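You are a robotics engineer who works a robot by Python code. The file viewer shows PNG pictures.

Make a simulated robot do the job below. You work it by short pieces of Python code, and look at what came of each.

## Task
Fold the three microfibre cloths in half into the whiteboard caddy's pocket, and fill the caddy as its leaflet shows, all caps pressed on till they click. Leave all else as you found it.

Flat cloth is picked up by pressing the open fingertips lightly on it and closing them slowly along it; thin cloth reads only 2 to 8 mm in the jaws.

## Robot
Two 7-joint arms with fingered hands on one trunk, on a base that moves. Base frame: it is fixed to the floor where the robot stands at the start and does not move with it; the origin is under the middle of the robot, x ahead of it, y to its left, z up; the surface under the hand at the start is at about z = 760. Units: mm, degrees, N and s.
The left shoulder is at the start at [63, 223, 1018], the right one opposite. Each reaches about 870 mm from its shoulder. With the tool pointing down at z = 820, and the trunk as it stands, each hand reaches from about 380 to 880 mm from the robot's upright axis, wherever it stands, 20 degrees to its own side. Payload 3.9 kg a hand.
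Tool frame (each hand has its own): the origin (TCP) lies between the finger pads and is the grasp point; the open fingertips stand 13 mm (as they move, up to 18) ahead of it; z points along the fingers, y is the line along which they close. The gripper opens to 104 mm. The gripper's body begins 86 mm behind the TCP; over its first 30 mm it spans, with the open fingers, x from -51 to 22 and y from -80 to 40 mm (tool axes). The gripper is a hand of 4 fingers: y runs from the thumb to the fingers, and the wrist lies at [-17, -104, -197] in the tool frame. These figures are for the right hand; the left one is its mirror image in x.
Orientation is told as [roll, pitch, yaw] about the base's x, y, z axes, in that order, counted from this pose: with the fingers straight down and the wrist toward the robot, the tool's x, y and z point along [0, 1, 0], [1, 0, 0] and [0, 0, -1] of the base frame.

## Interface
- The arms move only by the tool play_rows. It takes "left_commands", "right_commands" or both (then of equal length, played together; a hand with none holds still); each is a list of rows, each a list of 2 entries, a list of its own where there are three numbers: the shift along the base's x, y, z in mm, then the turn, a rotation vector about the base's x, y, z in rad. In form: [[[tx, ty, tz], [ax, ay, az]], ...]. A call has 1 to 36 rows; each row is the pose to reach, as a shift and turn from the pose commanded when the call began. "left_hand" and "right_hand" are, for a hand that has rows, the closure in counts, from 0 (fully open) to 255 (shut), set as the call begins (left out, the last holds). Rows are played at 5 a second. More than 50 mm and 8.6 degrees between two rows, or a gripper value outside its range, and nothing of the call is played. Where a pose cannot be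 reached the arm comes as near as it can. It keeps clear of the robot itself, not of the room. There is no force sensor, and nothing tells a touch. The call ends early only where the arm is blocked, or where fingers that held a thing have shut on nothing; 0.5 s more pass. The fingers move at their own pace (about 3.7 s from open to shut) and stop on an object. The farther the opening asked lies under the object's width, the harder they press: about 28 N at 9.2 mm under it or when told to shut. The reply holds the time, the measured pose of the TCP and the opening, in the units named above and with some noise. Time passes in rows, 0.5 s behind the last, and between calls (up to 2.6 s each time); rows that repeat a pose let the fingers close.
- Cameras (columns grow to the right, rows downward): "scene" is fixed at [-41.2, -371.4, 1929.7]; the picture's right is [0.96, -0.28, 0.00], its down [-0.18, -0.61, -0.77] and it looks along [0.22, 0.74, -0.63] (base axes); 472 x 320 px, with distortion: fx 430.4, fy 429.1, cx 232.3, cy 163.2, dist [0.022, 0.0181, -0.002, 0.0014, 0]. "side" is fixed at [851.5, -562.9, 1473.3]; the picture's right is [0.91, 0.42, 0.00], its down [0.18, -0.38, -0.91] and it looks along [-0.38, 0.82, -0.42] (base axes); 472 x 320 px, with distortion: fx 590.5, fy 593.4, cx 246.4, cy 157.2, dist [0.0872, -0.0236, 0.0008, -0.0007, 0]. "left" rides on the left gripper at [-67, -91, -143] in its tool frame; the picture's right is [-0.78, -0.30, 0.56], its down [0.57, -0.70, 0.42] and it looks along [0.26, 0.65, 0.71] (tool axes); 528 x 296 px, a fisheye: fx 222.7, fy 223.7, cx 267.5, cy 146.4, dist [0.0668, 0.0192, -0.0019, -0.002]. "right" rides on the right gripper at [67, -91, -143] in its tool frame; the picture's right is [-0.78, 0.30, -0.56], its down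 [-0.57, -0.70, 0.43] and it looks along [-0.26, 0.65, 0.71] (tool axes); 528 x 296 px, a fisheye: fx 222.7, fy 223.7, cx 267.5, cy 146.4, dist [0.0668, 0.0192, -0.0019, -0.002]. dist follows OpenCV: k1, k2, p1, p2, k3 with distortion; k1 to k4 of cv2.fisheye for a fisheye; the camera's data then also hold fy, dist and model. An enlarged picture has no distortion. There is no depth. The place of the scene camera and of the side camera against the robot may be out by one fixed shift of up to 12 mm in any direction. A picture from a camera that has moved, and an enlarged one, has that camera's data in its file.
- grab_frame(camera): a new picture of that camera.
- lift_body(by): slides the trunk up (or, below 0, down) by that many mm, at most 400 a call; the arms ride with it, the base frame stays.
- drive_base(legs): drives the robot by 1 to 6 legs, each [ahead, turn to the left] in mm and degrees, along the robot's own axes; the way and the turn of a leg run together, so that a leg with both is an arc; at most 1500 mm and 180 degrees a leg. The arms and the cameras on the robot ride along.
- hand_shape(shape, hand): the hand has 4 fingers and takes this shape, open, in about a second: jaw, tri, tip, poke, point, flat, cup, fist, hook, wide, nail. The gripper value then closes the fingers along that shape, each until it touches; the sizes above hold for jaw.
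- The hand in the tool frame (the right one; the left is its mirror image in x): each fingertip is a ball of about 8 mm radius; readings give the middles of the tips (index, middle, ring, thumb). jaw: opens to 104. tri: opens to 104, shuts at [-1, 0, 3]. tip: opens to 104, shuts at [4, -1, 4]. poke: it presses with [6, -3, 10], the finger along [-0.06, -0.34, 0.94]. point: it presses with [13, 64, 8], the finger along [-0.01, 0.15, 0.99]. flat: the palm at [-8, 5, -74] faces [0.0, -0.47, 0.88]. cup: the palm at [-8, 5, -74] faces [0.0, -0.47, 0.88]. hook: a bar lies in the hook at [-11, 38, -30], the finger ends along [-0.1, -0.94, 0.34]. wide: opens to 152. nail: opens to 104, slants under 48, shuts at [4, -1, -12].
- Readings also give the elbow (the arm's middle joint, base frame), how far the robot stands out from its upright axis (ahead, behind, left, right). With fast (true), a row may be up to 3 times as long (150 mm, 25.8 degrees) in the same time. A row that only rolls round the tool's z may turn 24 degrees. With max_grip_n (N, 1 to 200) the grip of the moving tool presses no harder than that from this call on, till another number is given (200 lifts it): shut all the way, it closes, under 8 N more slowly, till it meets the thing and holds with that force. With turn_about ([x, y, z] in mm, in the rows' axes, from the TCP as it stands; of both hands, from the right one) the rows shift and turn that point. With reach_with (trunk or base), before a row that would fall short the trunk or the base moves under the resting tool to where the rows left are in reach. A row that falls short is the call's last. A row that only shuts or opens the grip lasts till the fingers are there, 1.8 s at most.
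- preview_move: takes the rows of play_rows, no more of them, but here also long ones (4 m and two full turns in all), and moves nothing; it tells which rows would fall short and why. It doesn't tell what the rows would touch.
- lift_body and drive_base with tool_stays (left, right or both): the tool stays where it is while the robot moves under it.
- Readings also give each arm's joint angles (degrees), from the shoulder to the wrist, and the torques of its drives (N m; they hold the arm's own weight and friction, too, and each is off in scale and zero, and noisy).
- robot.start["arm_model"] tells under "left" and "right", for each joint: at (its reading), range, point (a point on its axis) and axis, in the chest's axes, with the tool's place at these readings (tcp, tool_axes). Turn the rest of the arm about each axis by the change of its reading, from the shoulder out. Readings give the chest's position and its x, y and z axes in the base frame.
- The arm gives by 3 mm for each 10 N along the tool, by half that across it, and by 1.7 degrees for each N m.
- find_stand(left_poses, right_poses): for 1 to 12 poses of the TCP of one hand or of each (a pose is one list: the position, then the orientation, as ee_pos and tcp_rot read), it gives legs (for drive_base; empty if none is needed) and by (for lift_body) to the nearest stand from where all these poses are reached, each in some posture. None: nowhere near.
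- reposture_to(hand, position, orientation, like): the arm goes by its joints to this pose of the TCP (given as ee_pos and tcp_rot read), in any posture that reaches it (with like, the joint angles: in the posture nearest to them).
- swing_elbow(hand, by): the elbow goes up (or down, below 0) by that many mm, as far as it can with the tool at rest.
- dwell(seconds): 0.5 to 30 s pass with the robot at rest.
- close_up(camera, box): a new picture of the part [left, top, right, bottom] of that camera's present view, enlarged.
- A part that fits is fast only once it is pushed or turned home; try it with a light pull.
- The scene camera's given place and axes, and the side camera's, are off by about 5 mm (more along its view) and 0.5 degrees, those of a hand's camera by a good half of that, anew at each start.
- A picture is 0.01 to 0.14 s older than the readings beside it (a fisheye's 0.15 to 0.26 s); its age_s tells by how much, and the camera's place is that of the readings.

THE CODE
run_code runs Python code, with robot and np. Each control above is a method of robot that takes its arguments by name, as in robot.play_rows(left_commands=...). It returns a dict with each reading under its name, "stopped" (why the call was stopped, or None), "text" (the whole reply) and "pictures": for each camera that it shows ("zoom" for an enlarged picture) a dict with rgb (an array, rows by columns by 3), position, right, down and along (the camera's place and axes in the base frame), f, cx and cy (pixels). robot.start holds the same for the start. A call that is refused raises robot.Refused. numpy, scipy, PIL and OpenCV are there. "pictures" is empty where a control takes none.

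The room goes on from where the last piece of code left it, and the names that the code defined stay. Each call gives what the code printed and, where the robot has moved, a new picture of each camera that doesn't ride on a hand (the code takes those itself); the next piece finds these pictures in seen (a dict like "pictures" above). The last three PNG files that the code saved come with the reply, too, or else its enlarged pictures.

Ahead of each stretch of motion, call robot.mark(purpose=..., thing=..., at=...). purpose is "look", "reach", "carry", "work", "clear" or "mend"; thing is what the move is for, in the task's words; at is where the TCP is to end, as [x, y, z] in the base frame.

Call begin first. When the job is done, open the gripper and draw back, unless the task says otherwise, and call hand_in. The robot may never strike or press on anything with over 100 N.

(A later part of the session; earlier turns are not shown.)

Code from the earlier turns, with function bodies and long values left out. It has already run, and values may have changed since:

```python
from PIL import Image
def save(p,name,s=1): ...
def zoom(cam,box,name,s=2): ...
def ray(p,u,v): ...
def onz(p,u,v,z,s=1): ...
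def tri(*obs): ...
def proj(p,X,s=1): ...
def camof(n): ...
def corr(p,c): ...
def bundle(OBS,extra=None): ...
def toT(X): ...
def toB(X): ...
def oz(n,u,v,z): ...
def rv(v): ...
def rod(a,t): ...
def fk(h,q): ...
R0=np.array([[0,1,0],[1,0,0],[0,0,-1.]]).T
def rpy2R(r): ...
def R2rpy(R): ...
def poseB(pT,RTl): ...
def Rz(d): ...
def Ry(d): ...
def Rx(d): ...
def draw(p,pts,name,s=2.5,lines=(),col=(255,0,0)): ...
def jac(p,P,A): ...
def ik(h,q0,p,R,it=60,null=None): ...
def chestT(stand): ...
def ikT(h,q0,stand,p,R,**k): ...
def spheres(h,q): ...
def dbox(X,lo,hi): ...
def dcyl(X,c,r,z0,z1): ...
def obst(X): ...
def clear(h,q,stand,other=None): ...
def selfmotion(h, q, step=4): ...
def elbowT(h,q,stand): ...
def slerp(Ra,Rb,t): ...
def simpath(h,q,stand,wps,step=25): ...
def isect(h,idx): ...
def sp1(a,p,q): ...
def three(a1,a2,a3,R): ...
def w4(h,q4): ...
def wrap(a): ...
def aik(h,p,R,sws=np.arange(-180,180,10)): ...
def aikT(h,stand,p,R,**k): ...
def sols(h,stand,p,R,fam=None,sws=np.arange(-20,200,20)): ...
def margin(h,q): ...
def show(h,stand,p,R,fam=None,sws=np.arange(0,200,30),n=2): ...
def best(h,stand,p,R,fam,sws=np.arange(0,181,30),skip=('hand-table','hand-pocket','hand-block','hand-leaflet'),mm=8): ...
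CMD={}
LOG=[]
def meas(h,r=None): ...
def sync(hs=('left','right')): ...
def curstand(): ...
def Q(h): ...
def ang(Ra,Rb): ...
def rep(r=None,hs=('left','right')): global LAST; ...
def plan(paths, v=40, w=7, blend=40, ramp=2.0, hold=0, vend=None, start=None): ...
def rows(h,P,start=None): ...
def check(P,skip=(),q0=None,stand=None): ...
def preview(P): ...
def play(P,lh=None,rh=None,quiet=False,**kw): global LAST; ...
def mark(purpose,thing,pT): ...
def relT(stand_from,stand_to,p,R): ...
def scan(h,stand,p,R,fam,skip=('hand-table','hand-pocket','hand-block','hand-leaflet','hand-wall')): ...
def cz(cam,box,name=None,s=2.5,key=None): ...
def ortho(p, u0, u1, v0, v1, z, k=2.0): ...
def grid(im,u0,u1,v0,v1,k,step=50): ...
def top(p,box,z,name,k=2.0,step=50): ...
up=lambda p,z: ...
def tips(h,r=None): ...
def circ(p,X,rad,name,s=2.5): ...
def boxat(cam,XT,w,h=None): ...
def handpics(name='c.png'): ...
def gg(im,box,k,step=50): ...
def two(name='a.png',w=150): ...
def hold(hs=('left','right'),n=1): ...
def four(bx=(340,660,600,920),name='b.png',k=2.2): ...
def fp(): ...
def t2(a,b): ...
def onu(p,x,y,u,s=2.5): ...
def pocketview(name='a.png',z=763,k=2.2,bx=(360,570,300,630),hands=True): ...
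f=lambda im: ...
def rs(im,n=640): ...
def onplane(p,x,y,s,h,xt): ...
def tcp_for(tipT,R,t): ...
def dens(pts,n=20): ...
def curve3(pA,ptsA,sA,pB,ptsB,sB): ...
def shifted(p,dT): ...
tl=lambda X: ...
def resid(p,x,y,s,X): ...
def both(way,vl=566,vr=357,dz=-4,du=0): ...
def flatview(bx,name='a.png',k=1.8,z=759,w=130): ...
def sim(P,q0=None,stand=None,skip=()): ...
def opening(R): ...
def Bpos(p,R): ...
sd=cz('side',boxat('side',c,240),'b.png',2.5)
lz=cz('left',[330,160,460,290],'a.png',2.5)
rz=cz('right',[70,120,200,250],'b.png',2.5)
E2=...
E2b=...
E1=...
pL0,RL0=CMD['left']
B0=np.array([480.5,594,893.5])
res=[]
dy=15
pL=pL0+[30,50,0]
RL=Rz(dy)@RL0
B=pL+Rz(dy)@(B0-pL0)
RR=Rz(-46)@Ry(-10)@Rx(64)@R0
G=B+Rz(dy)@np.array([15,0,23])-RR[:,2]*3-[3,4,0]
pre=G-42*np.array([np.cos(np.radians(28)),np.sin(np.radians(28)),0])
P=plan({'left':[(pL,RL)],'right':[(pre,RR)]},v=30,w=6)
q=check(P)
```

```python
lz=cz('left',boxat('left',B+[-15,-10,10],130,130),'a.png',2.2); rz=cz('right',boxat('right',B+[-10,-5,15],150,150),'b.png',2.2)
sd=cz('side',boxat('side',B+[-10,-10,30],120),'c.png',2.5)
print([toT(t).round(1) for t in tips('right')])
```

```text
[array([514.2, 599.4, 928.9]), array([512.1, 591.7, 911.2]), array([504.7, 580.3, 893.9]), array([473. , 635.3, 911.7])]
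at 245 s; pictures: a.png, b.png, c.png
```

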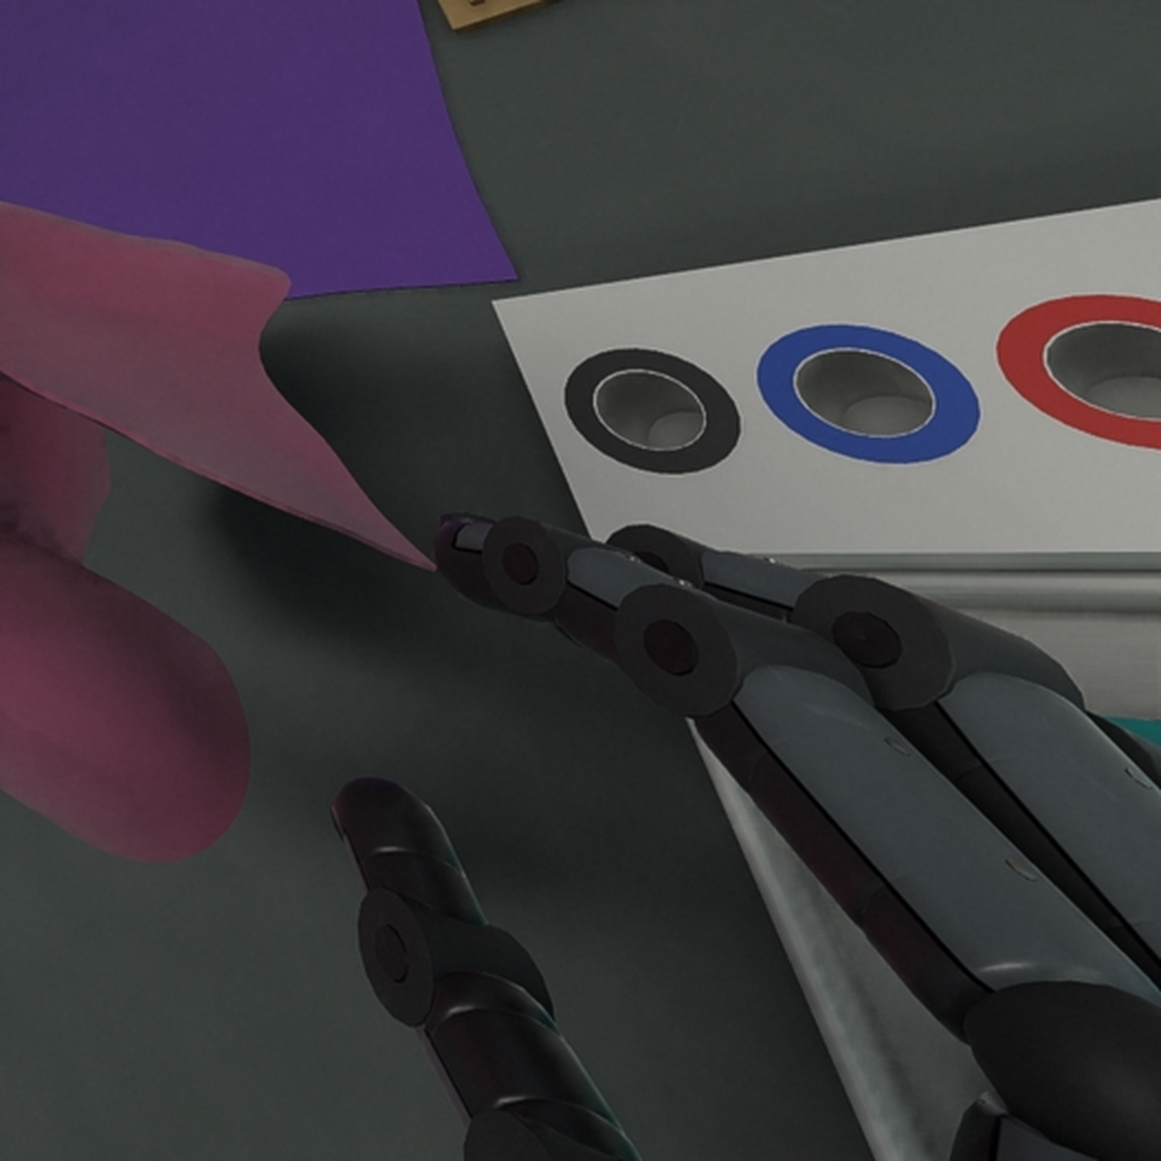

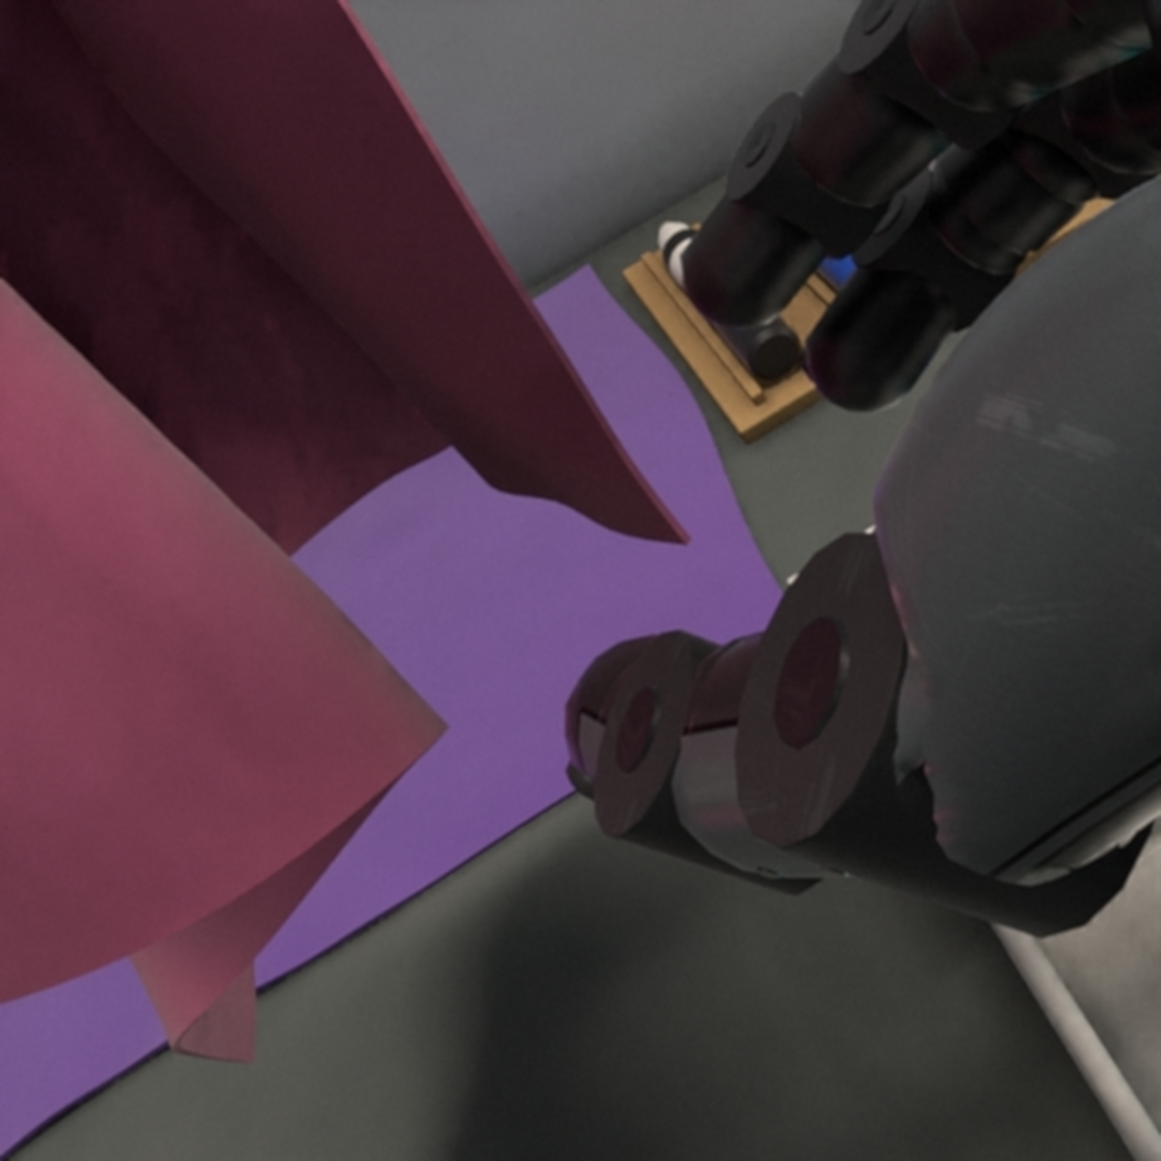

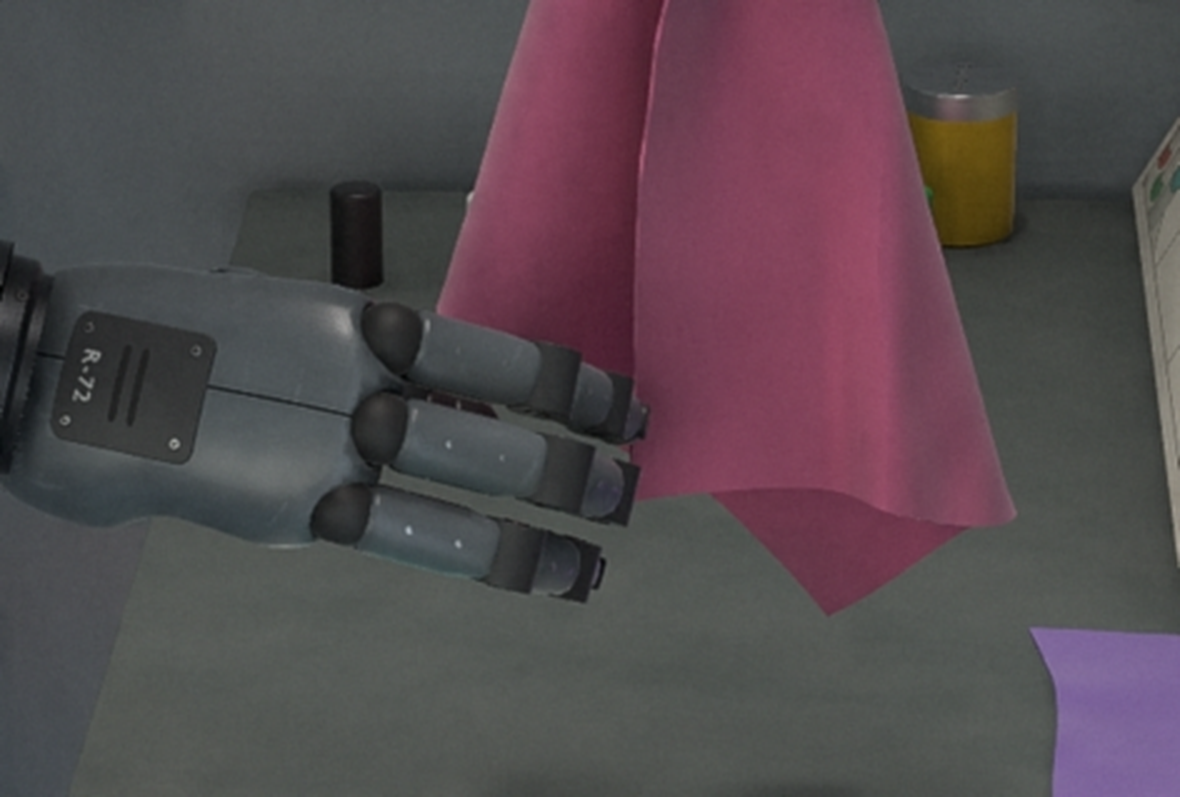

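```python
T=lambda *o:(lambda x:(toT(x[0]).round(1),x[1]))(tri(*o))
print('B l+r',T((lz,437,570,2.2),(rz,689,543,2.2)),'s+r',T((sd,633,501,2.5),(rz,689,543,2.2)),'s+l',T((sd,633,501,2.5),(lz,437,570,2.2)))
tp=tips('right')
for t in tp: print('left px',(proj(lz,t)[0]+.5)*2.2,'right px',(proj(rz,t)[0]+.5)*2.2,'side',(proj(sd,t)[0]+.5)*2.5)
print(curve3(rz,[(689,543),(620,532),(560,505),(500,490)],2.2,lz,[(437,570),(370,500),(300,415),(262,360),(265,330)],2.2))
print(curve3(rz,[(689,543),(600,405),(530,295),(440,155),(350,5)],2.2,lz,[(437,570),(330,522),(230,490),(120,430),(0,372)],2.2))
```

```text
B l+r (array([521.7, 624.6, 890.9]), [1.5, 1.5]) s+r (array([519.5, 623.8, 893.6]), [1.7, 1.7]) s+l (array([520.9, 624.9, 894.8]), [0.5, 0.5])
left px [537.2 574.2] right px [742.3 262.1] side [606.6 416. ]
left px [636.4 606.8] right px [848.7 342.8] side [597.2 489. ]
left px [781.7 674.2] right px [987.3 418.8] side [567.5 565.6]
left px [433.4 841.8] right px [649.4 698.2] side [460.2 426.1]
[[521.7 624.6 890.9   1.5]
 [530.7 630.8 891.6   0.1]
 [543.3 636.8 892.8   0.1]
 [560.7 644.8 890.1   0.1]]
[[521.7 624.6 890.9   1.5]
 [520.9 624.1 917.5   0.1]
 [521.1 624.7 936.7   0.2]
 [520.7 625.8 959.5   0.1]
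 [519.3 625.7 981.    0.2]]
at 245 s; pictures: none, as the robot has not moved
```

```python
for nm,t,px in[('idx',tp[0],(470,562)),('thumb',tp[3],(380,822))]:
    o,d=ray(lz,px[0]/2.2-.5,px[1]/2.2-.5); r_=t-o; off=(o+d*(r_@d))-t; print(nm,(toT(t+off)-toT(t)).round(1))
for sh in[(-3,-10,0),(-3,-8,0),(0,-10,0)]:
    X,e=T((shifted(lz,sh),437,570,2.2),(rz,689,543,2.2)); p,R=meas('right'); print(sh,X,e,'tool',(R.T@(X-p)).round(1))
    X,e=T((shifted(sd,(-4,-8,0)),633,501,2.5),(rz,689,543,2.2)); print('  side',X,e,(R.T@(X-p)).round(1))
```

```text
idx [1.6 8.4 2.8]
thumb [1.8 7.  2.9]
(-3, -10, 0) [520.6 620.1 889.1] [3.4, 3.4] tool [-16.4  10.1  37. ]
  side [516.7 623.  892.9] [0.7, 0.7] [-12.6   6.   34.3]
(-3, -8, 0) [520.1 621.  889.9] [2.5, 2.5] tool [-15.4   9.2  36.8]
  side [516.7 623.  892.9] [0.7, 0.7] [-12.6   6.   34.3]
(0, -10, 0) [523.9 620.4 886.9] [3.0, 3.0] tool [-17.5  11.8  40.4]
  side [516.7 623.  892.9] [0.7, 0.7] [-12.6   6.   34.3]
at 245 s; pictures: none, as the robot has not moved
```

```python
G=np.array([530,628,917.])
P=plan({'right':[(G,RR)]},v=14,w=6)
mark('reach','pink cloth',G); play(P)
lz=cz('left',boxat('left',G,110,110)); rz=cz('right',boxat('right',G,130,130))
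f=lambda im:(255*(im/255.)**0.65).astype(np.uint8)
Image.fromarray(np.hstack([f(rz['rgb']),f(lz['rgb'])])).resize((1480,740),Image.LANCZOS).save('a.png')
sd=cz('side',boxat('side',G,90),'c.png',2)
```

```text
t 246.9 stopped: None stand [ -56.4  360.8   21.1 1131.2]
  NOTE ["right joints allow a turn about the tool's z of: [260.0, -60.0]"]
  right [529.7 626.9 917.3] rpy [ 63.8 -10.1 -46.1] err [-0.3 -1.1  0.3] 0.3 w 40.2 q [ 105.   17. -110.   86. -143.   89.   12.] el [ 352.  337. 1208.] [(38, 'fore-ocap'), (124, 'hand-pocket')]
at 247 s; pictures: scene, side, a.png, c.png
```

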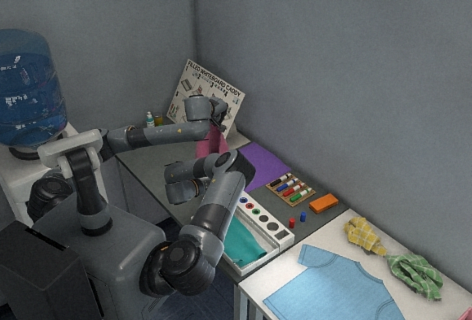

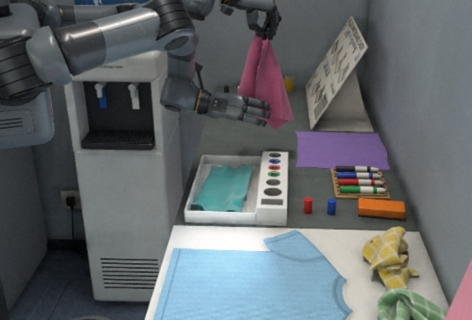

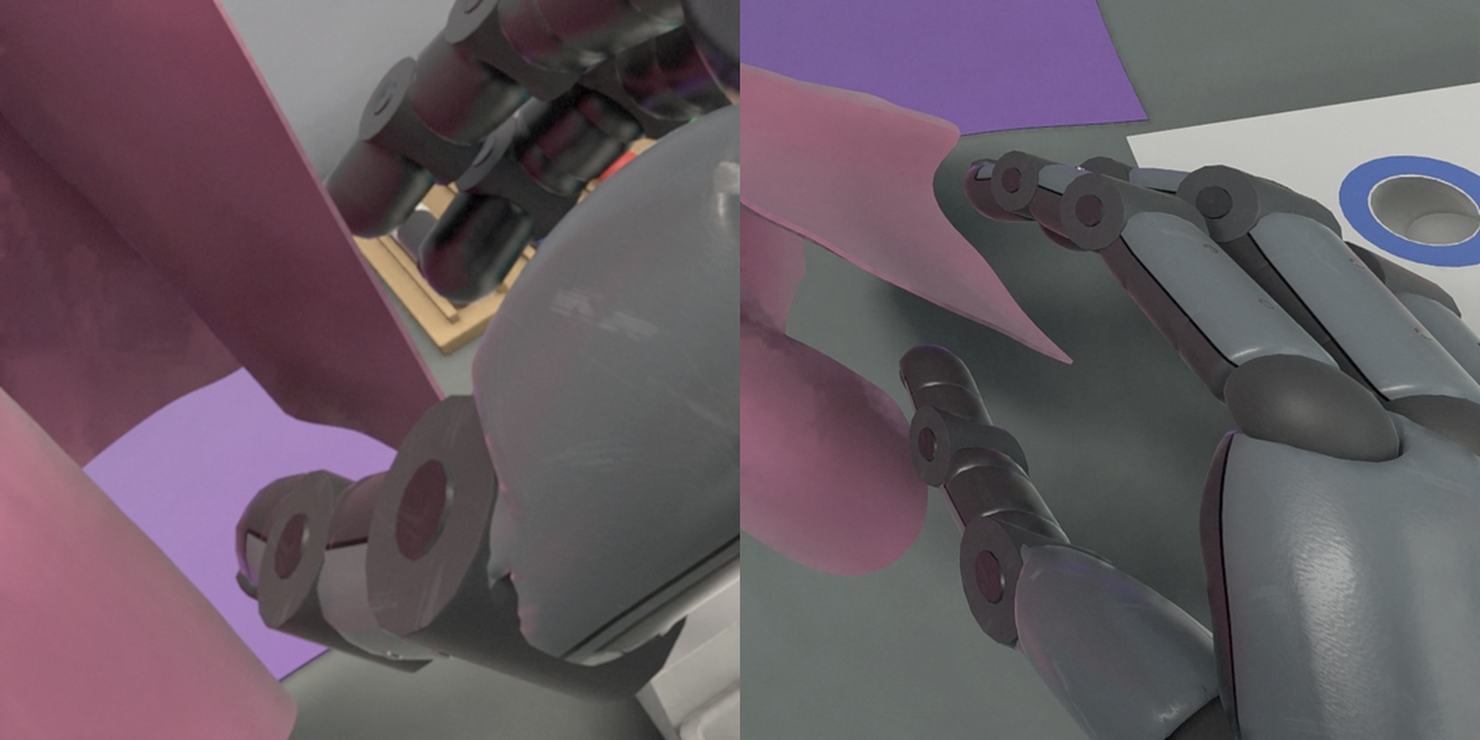

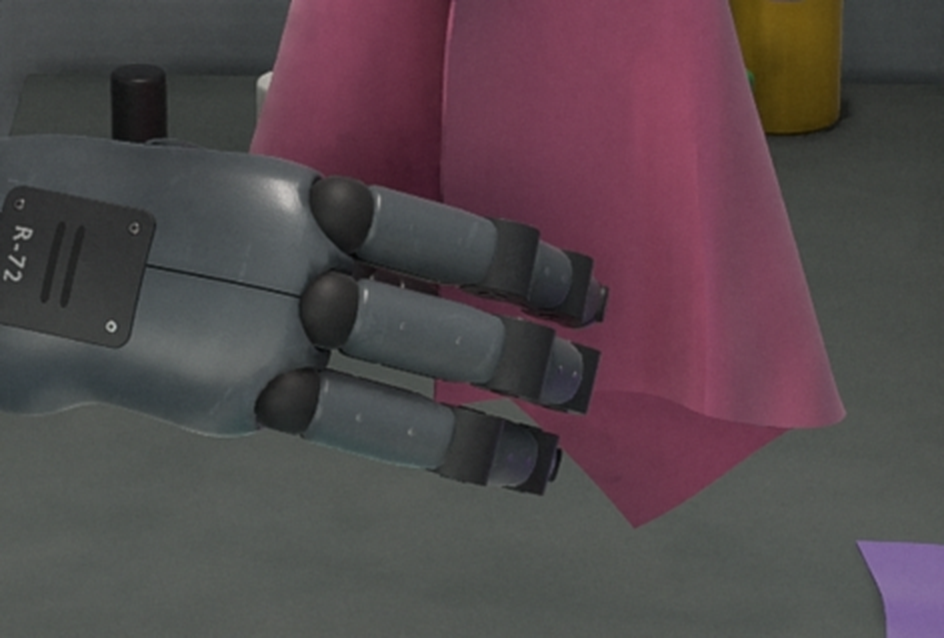

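```python
mark('reach','pink cloth',G); play(hold(('right',),3),rh=255,max_grip_n=14)
pL,RL=CMD['left']; pR,RR=CMD['right']
RLf=Rz(-15)@Ry(-13)@Rx(-15)@R0; RRf=Rz(-35)@Ry(-12)@Rx(-5)@R0
def spread(n=6,Lf=(398,561,1030),Rf=(398,373,1047)):
    Lf=np.array(Lf,float);Rf=np.array(Rf,float); d0=pR-pL; d1=Rf-Lf; out={'left':[],'right':[]}
    th=np.arccos(d0@d1/np.linalg.norm(d0)/np.linalg.norm(d1))
    for t in np.linspace(0,1,n+1)[1:]:
        d=(np.sin((1-t)*th)*d0/np.linalg.norm(d0)+np.sin(t*th)*d1/np.linalg.norm(d1))/np.sin(th); d*=np.interp(t,[0,.25,1],[np.linalg.norm(d0),182,np.linalg.norm(d1)])
        L=pL+(Lf-pL)*t; L[2]=np.interp(t,[0,.6,1],[pL[2],pL[2]+3,Lf[2]])
        out['left'].append((L,slerp(RL,RLf,t))); out['right'].append((L+d,slerp(RR,RRf,t)))
    return out
W=spread()
for a,b in zip(W['left'],W['right']): print(a[0].round(0),b[0].round(0))
P=plan(W,v=26,w=6); check(P); preview(P)
```

```text
t 249.2 stopped: None stand [ -56.4  360.8   21.1 1131.2]
  NOTE ["right joints allow a turn about the tool's z of: [260.0, -60.0]"]
  right [530.1 627.1 917.2] rpy [ 63.8 -10.1 -46.1] err [ 0.1 -0.9  0.2] 0.3 w 0.0 q [ 105.   17. -110.   86. -143.   89.   12.] el [ 352.  337. 1208.] [(38, 'fore-ocap'), (125, 'hand-pocket')]
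[ 520.  654. 1103.] [507. 570. 939.]
[ 496.  635. 1104.] [484. 516. 965.]
[ 472.  616. 1104.] [462. 467. 997.]
[ 447.  598. 1092.] [ 440.  426. 1023.]
[ 422.  580. 1061.] [ 419.  394. 1034.]
[ 398.  561. 1030.] [ 398.  373. 1047.]
  sim left rows 15 err 0.0 margin 9 q [ 36.  46. -24. 135.  58. -75.  38.] el [ 38. 828. 989.] [(9, 'cam-ocap', 8), (29, 'cap-ocap', 6), (36, 'cap-ofore', 0), (45, 'cam-owrist', 12)]
  sim right rows 15 err 0.0 margin 11 q [ 131.   60. -107.  120.  -89.  104.  -53.] el [ 315.  143. 1353.] [(9, 'cap-ocam', 8), (29, 'cap-ocap', 6), (36, 'fore-ocap', 0), (45, 'wrist-ocam', 12)]
  preview: every row is in reach
at 249 s; pictures: scene, side
```

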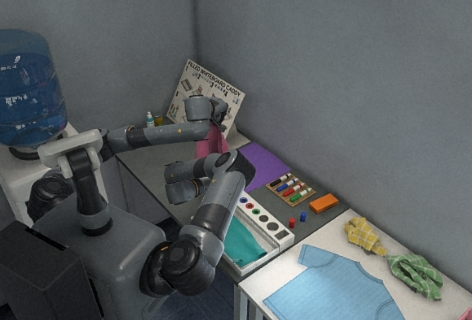

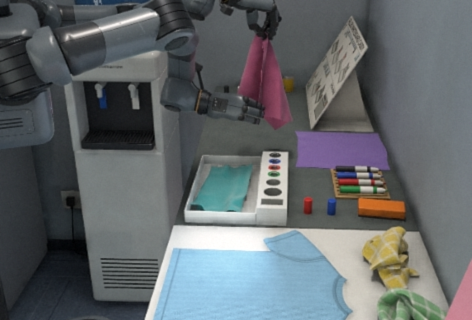

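```python
print([(x['time_s'],x['left_width'],x['right_width']) for x in LOG][-70:])
lz=cz('left',boxat('left',G,110,110)); rz=cz('right',boxat('right',G,130,130))
Image.fromarray(np.hstack([f(rz['rgb']),f(lz['rgb'])])).resize((1480,740),Image.LANCZOS).save('a.png')
```

```text
[(32.1, 86.1, 77.8), (33.7, 85.9, 77.2), (35.4, 43.7, 39.4), (36.5, 38.6, 31.1), (37.7, 29.2, 18.9), (39.0, 13.2, 10.3), (41.5, 6.2, 7.0), (43.6, 6.2, 6.5), (48.5, 6.2, 6.5), (50.4, 5.7, 6.5), (53.6, 4.3, 6.5), (56.4, 4.3, 6.5), (59.3, 4.3, 6.5), (62.6, 4.3, 6.5), (65.8, 4.3, 6.5), (70.8, 4.3, 4.3), (73.4, 3.8, 4.3), (79.0, 3.8, 4.3), (81.1, 3.8, 4.6), (84.2, 3.8, 4.9), (87.5, 3.8, 4.9), (94.6, 3.8, 4.9), (96.1, 30.2, 31.3), (98.2, 30.5, 31.3), (99.1, 101.8, 31.3), (102.4, 35.4, 31.3), (102.4, 35.4, 31.3), (105.8, 13.5, 31.3), (107.3, 13.5, 31.3), (108.3, 6.2, 31.3), (110.5, 4.6, 31.3), (113.0, 4.1, 31.3), (120.9, 4.1, 22.7), (122.0, 4.1, 22.7), (123.6, 4.1, 0.0), (128.7, 4.1, 0.0), (132.2, 0.0, 0.0), (139.6, 36.7, 0.0), (146.9, 36.7, 0.0), (152.6, 36.7, 0.0), (154.2, 2.4, 0.0), (160.3, 0.0, 0.0), (164.9, 0.0, 0.0), (169.9, 0.0, 0.0), (175.3, 0.0, 0.0), (180.8, 0.0, 0.0), (187.0, 0.0, 0.0), (190.3, 0.0, 0.0), (192.6, 0.0, 0.0), (194.9, 0.0, 0.0), (197.0, 0.0, 0.0), (200.0, 29.7, 30.8), (203.2, 100.4, 30.8), (204.0, 100.2, 30.8), (205.7, 101.2, 30.8), (206.8, 101.5, 30.8), (208.5, 93.7, 30.8), (210.4, 101.5, 30.8), (212.4, 94.5, 30.8), (217.2, 79.1, 30.8), (218.4, 45.9, 30.8), (221.1, 16.2, 30.8), (222.5, 11.1, 30.8), (223.8, 11.1, 30.8), (228.4, 6.8, 30.8), (236.5, 6.8, 38.9), (240.8, 6.5, 38.9), (244.1, 6.5, 40.2), (246.9, 6.5, 40.2), (249.2, 6.5, 0.0)]
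at 251 s; pictures: a.png
```

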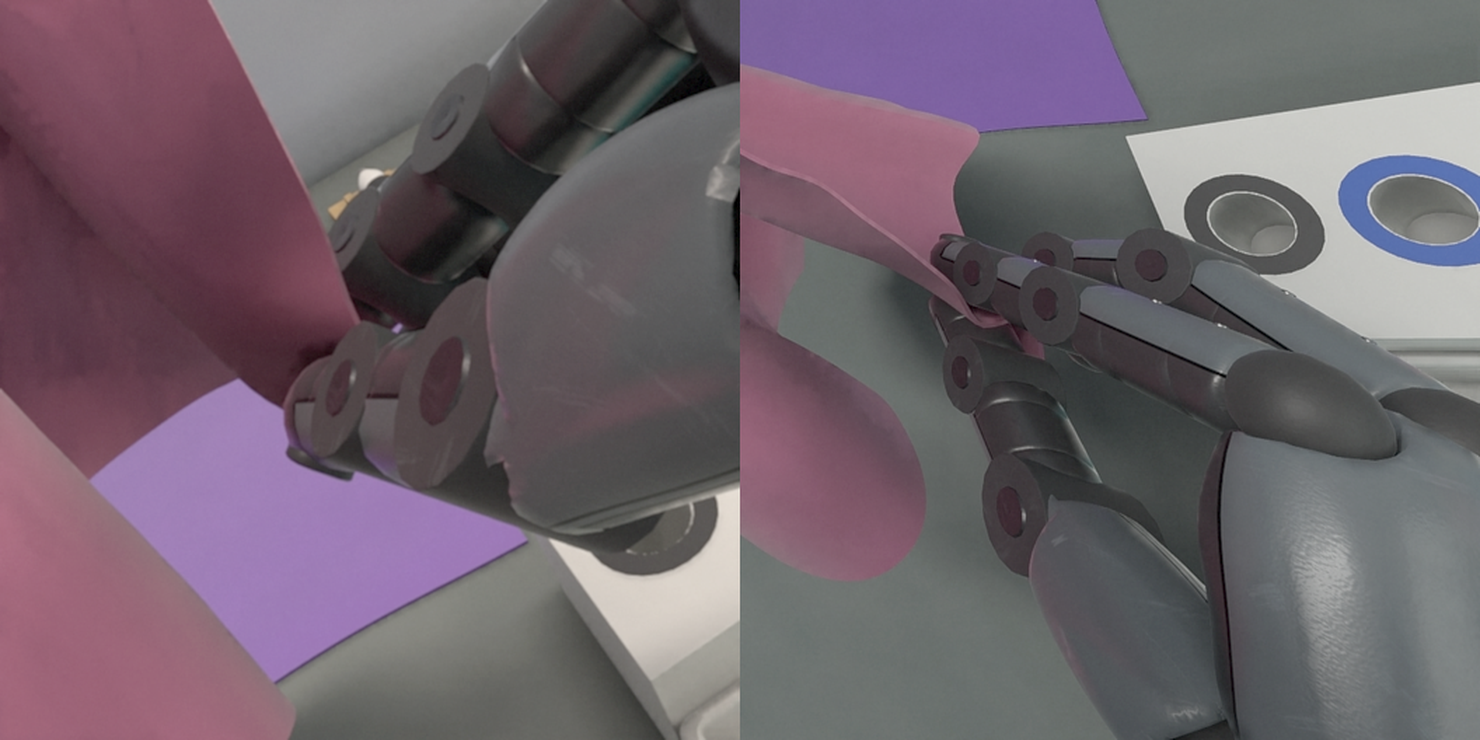

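```python
def spread(n=8,Lf=(410,561,1030),Rf=(410,373,1047),eL=1,eR=1,gm=0,ym=0):
    Lf=np.array(Lf,float);Rf=np.array(Rf,float); d0=pR-pL; d1=Rf-Lf; out={'left':[],'right':[]}
    th=np.arccos(d0@d1/np.linalg.norm(d0)/np.linalg.norm(d1))
    for t in np.linspace(0,1,n+1)[1:]:
        d=(np.sin((1-t)*th)*d0/np.linalg.norm(d0)+np.sin(t*th)*d1/np.linalg.norm(d1))/np.sin(th); d*=np.interp(t,[0,.25,1],[np.linalg.norm(d0),182,np.linalg.norm(d1)])
        L=pL+(Lf-pL)*t; L[2]=np.interp(t,[0,.6,1],[pL[2],pL[2]+3,Lf[2]])
        tl=1-(1-t)**eL; tr=t**eR
        out['left'].append((L,slerp(RL,RLf,tl))); out['right'].append((L+d,slerp(RR,RRf,tr)))
    return out
for eL in(1,1.6,2.5):
  for eR in(.7,1,1.5):
    P=plan(spread(eL=eL,eR=eR),v=28,w=7); q,er,mg,w=sim(P); print(eL,eR,len(P['left']),round(er,1),round(mg),w,q['right'].round(0))
```

```text
1 0.7 14 0.0 11 (-8, 'cam-ocap') [ 129.   60. -107.  118.  -91.  104.  -55.]
1 1 14 0.0 11 (9, 'cam-ocap') [ 131.   60. -108.  118.  -90.  103.  -55.]
1 1.5 15 0.0 11 (31, 'cam-ocap') [ 132.   59. -110.  118.  -89.  102.  -55.]
1.6 0.7 14 0.0 11 (17, 'cam-ocap') [ 129.   60. -107.  118.  -91.  104.  -55.]
1.6 1 14 0.0 11 (36, 'cam-ocap') [ 131.   60. -108.  118.  -90.  103.  -55.]
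1.6 1.5 15 0.0 11 (40, 'cap-ofore') [ 132.   59. -110.  118.  -89.  102.  -55.]
2.5 0.7 14 0.0 11 (38, 'cap-ofore') [ 129.   60. -107.  118.  -91.  104.  -55.]
2.5 1 14 0.0 11 (40, 'cap-ofore') [ 131.   60. -109.  118.  -90.  103.  -55.]
2.5 1.5 16 0.0 11 (42, 'cap-ofore') [ 132.   59. -110.  118.  -89.  102.  -55.]
at 251 s; pictures: none, as the robot has not moved
```

```python
P=plan(spread(eL=2,eR=1.2),v=22,w=5.5); check(P)
if preview(P):
    mark('work','pink cloth',(410,561,1030)); play(P)
```

```text
sim left rows 18 err 0.0 margin 11 q [ 38.  46. -26. 133.  59. -73.  37.] el [ 46. 829. 994.] [(40, 'cap-ofore', 0), (56, 'cam-ocap', 10), (58, 'elbow-disp', 15), (60, 'cam-ocam', 14)]
  sim right rows 18 err 0.0 margin 12 q [ 131.   60. -109.  118.  -90.  103.  -55.] el [ 313.  142. 1355.] [(40, 'fore-ocap', 0), (56, 'cap-ocam', 10), (60, 'cam-ocam', 14), (60, 'wrist-ocam', 16)]
  preview: every row is in reach
t 254.7 stopped: None stand [ -56.6  361.1   21.1 1132.2]
  NOTE ["left joints allow a turn about the tool's z of: [200.0, -40.0]", "right joints allow a turn about the tool's z of: [250.0, -90.0]"]
  left [ 410.5  561.9 1030.6] rpy [-14.8 -12.9 -15.1] err [0.5 0.9 0.6] 0.2 w 6.5 q [ 38.  46. -26. 133.  58. -73.  37.] el [ 45. 830. 996.] [(58, 'elbow-disp'), (61, 'cam-owrist')]
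  right [ 410.   371.6 1047. ] rpy [ -5.  -11.8 -34.9] err [-0.  -1.4  0. ] 0.2 w 0.0 q [ 131.   60. -109.  119.  -90.  103.  -55.] el [ 313.  140. 1355.] [(61, 'wrist-ocam'), (174, 'wrist-chest')]
at 255 s; pictures: scene, side
```

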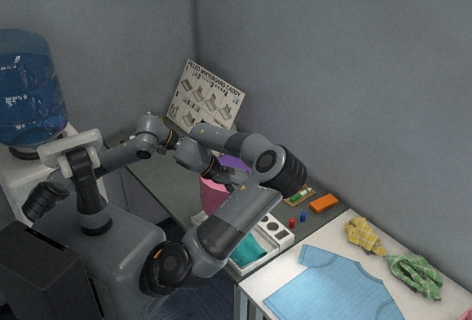

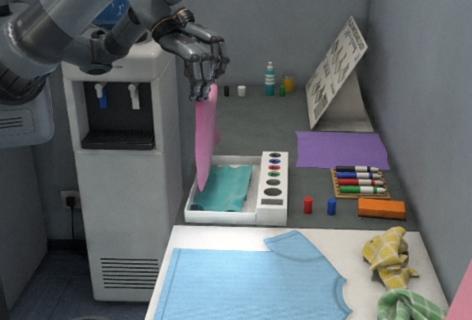

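```python
c=[420,466,910]
sc=cz('scene',boxat('scene',c,170),'a.png',2.5)
sd=cz('side',boxat('side',c,260),'b.png',2.5)
l,rr=handpics('c.png')
```

```text
at 256 s; pictures: a.png, b.png, c.png
```

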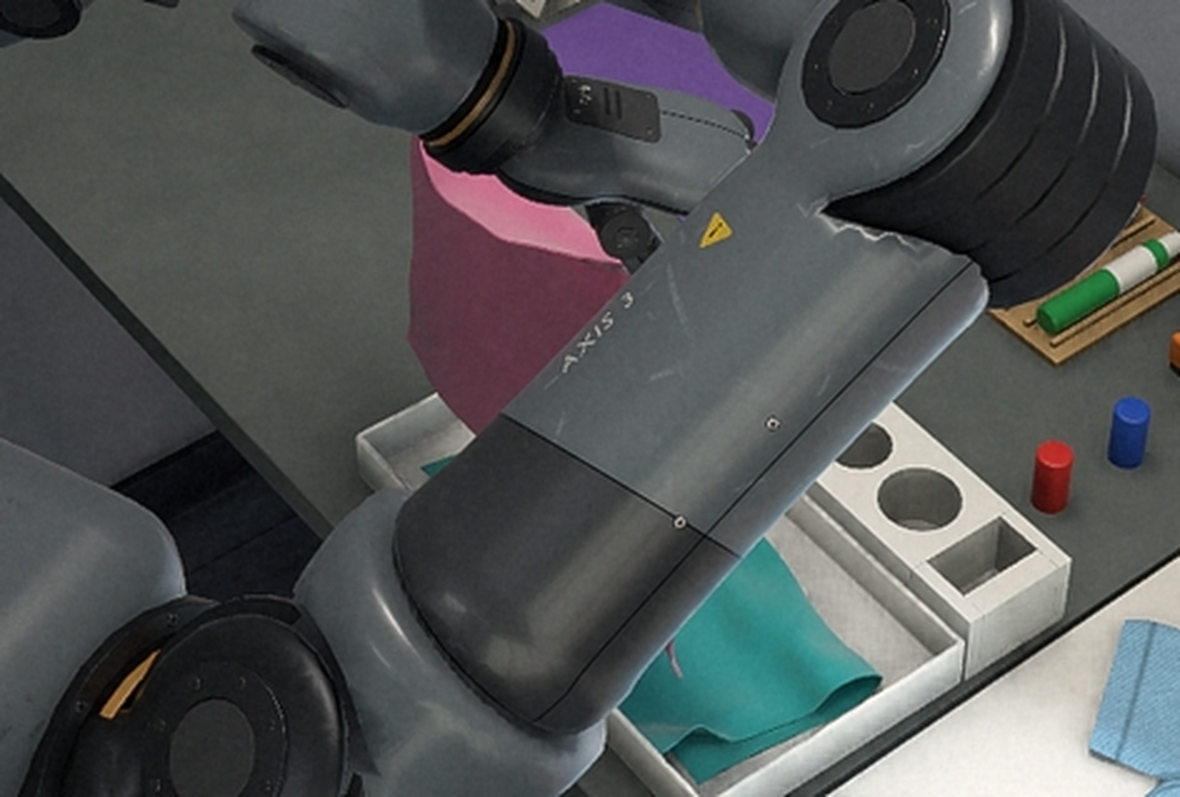

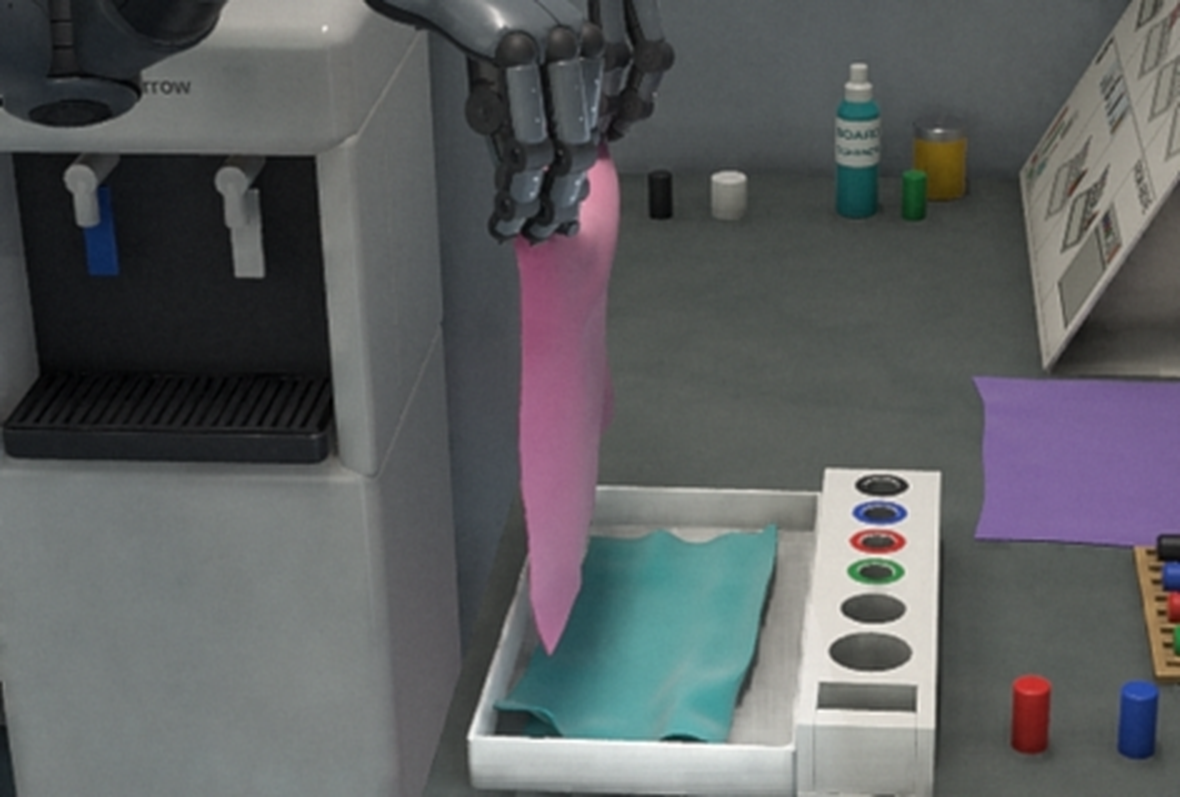

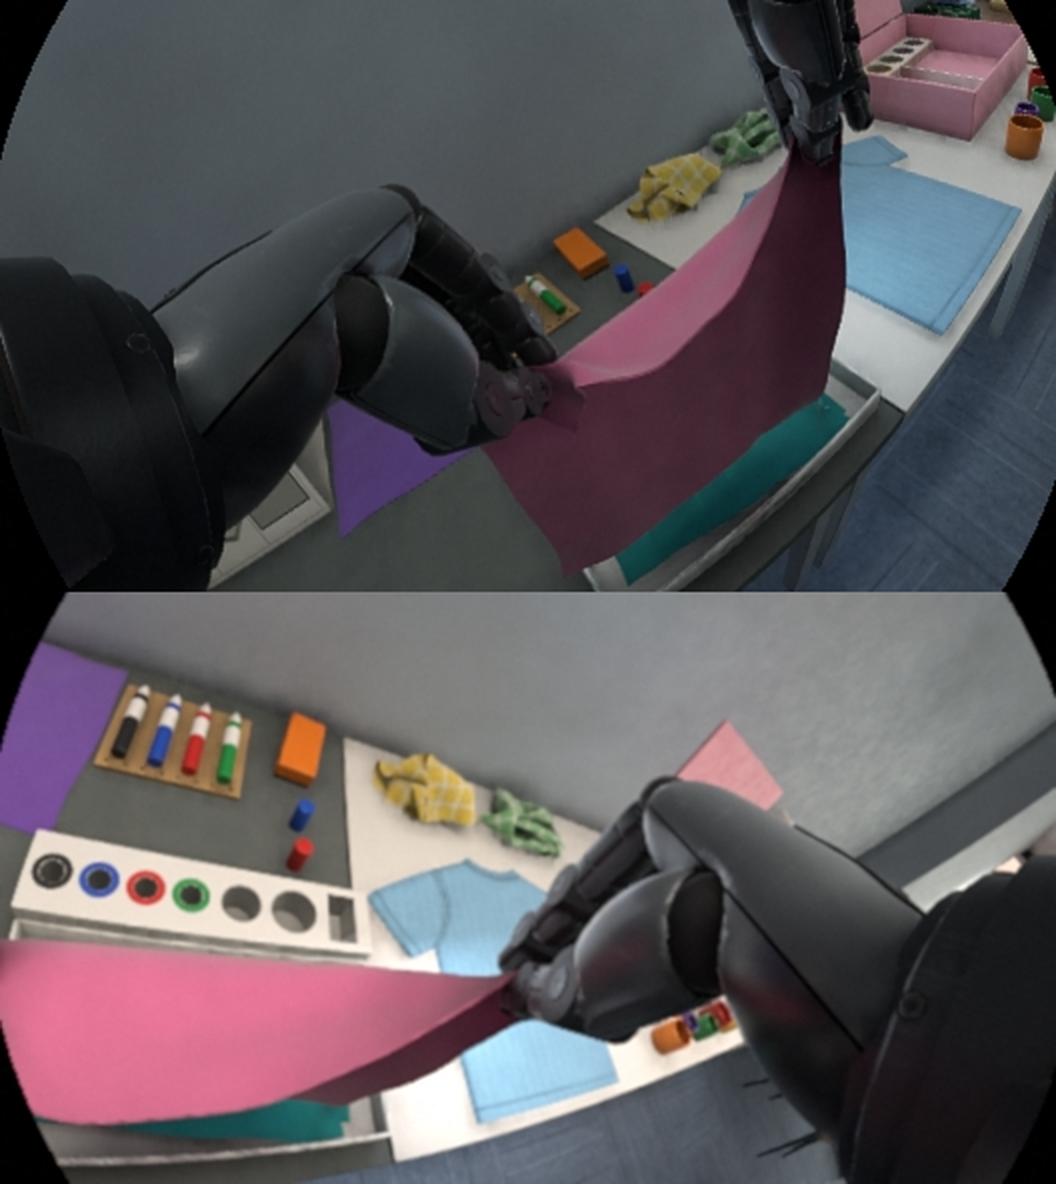

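```python
lc=corr(l,np.zeros(6)); rc=corr(rr,np.zeros(6))
print('RB',T((sd,549,655,2.5),(sc,680,677,2.5)),T((sd,549,655,2.5),(lc,825,393,2)))
print('LB',T((sc,408,340,2.5),(lc,565,574,2)))
print('top edge'); te=curve3(lc,[(585,386),(640,376),(680,352),(710,322),(745,277),(770,220),(790,165)],2,sc,[(415,140),(424,155),(436,192),(470,220),(500,240),(560,253),(615,262)],2.5); print(te)
print('bottom'); print(curve3(lc,[(565,574),(600,558),(625,535),(660,508)],2,sc,[(408,340),(420,368),(440,398),(474,432)],2.5))
two('a.png',170)
lz=cz('left',[225,140,335,250],'b.png',2)
```

```text
RB (array([404.8, 377.5, 802.5]), [1.1, 1.1]) (array([406.1, 368.9, 808. ]), [0.6, 0.6])
LB (array([423.1, 627.7, 824.6]), [1.9, 1.9])
top edge
[[ 384.3  549.8 1038.2    1.7]
 [ 426.6  514.1  969.6    0. ]
 [ 370.7  517.9 1040.4    0.1]
 [ 364.1  507.8 1051.2    0.1]
 [ 356.2  497.7 1067.8    0.1]
 [ 349.2  492.4 1087.7    0. ]
 [ 343.9  487.1 1101.6    1.5]]
bottom
[[476.1 649.6 701.5   1. ]
 [445.6 604.8 757.7   0.7]
 [390.9 572.6 888.9   4.3]
 [377.  548.2 917.6   6. ]]
at 256 s; pictures: a.png, b.png
```

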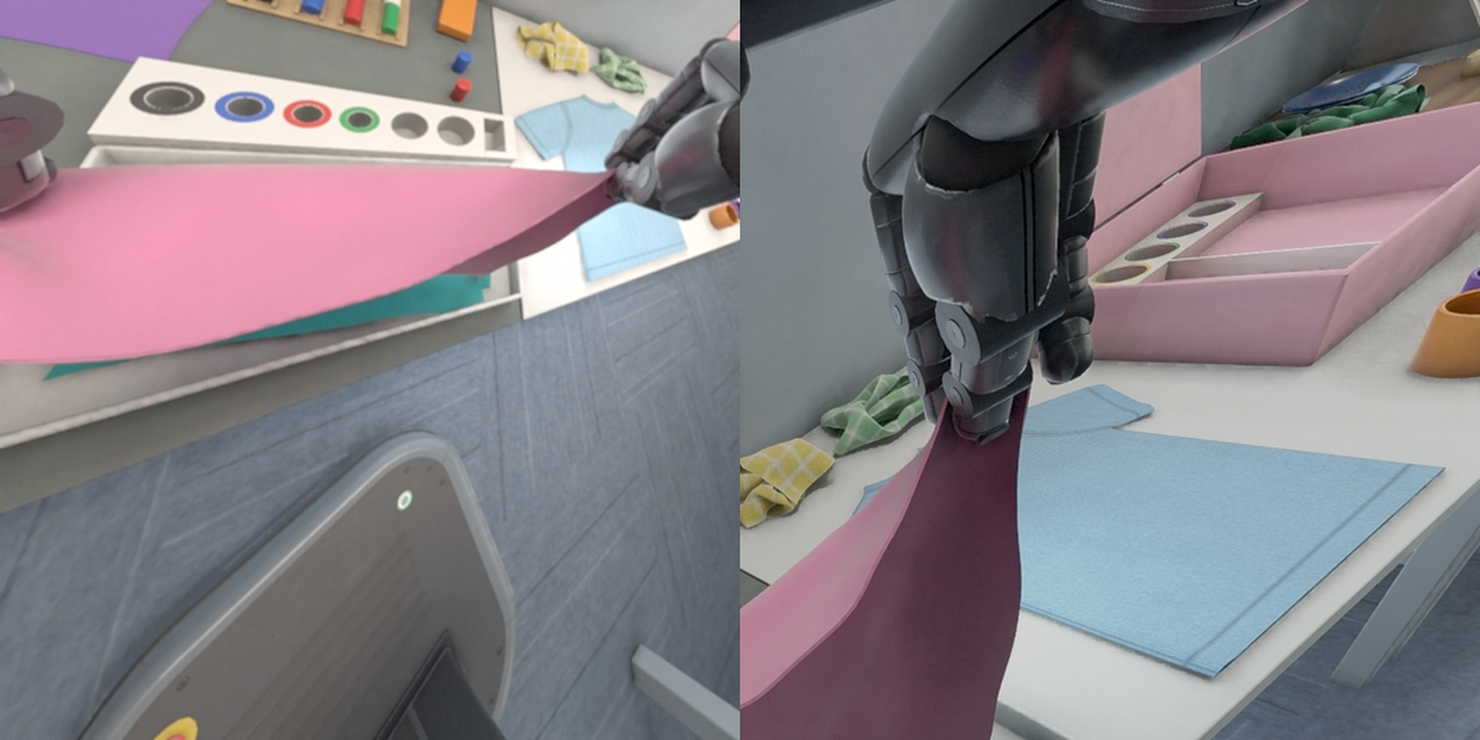

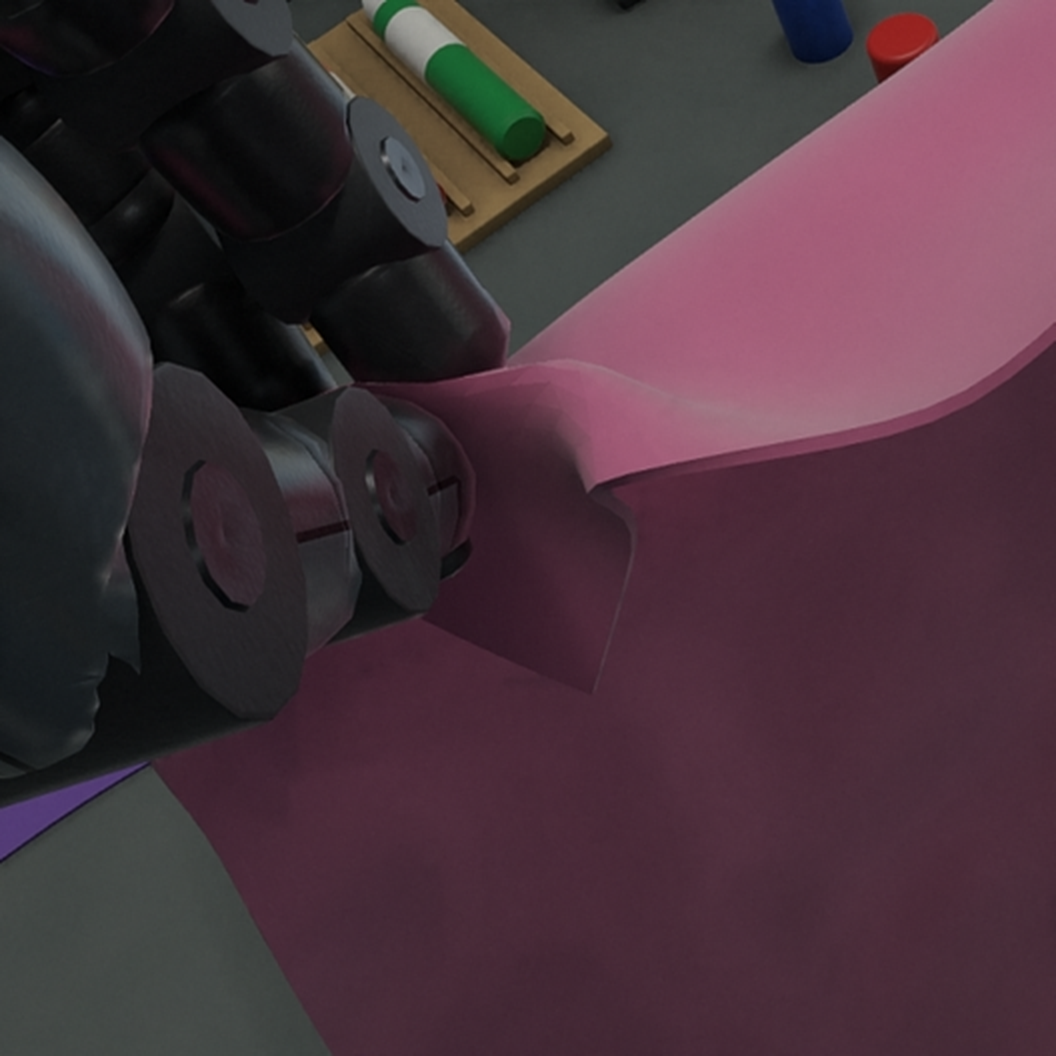

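```python
W={'left':[((398,546,1003),RLf),((389,544,984),RLf)],'right':[((404,360,1042),RRf),((398,358,1023),RRf)]}
P=plan(W,v=12,w=4,blend=12); check(P)
if preview(P):
    mark('work','pink cloth',(389,544,984)); play(P)
```

```text
sim left rows 6 err 0.1 margin 7 q [ 31.  46. -31. 137.  50. -70.  39.] el [ 17. 824. 971.] [(59, 'elbow-disp', 0), (61, 'cam-owrist', 0), (67, 'hand-ocam', 2), (72, 'elbow-jug', 0)]
  sim right rows 6 err 0.1 margin 12 q [ 130.   61. -110.  123.  -91.  102.  -50.] el [ 317.  137. 1350.] [(61, 'wrist-ocam', 0), (67, 'cam-ohand', 2), (158, 'wrist-chest', 5), (295, 'hand-pocket', 5)]
  preview: every row is in reach
t 257.7 stopped: None stand [ -56.9  361.    21.1 1132.2]
  NOTE ["left joints allow a turn about the tool's z of: [200.0, -70.0]", "right joints allow a turn about the tool's z of: [250.0, -90.0]"]
  left [389.4 544.4 984.2] rpy [-15.  -13.4 -15. ] err [0.4 0.4 0.2] 0.4 w 6.5 q [ 30.  46. -31. 137.  50. -69.  38.] el [ 16. 824. 971.] [(63, 'elbow-disp'), (70, 'hand-ocam')]
  right [ 397.4  356.8 1023.1] rpy [ -4.9 -11.9 -34.9] err [-0.6 -1.2  0.1] 0.2 w 0.0 q [ 130.   61. -110.  123.  -91.  102.  -50.] el [ 318.  135. 1348.] [(70, 'cam-ohand'), (158, 'wrist-chest')]
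at 258 s; pictures: scene, side
```

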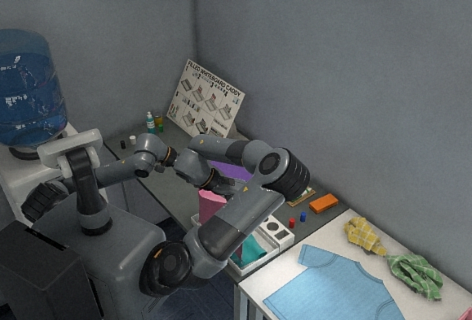

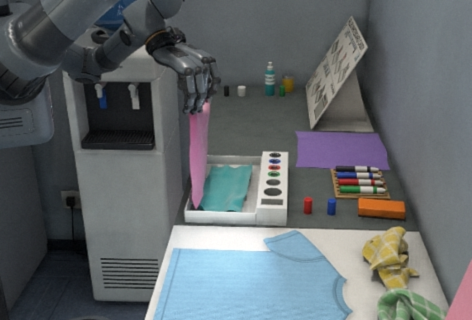

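```python
c=[410,466,800]
sc=cz('scene',boxat('scene',c,120),'a.png',2.5)
sd=cz('side',boxat('side',c,130),'b.png',2.5)
lz=cz('left',boxat('left',[400,490,790],220,160),'c.png',2.5)
```

```text
at 258 s; pictures: a.png, b.png, c.png
```

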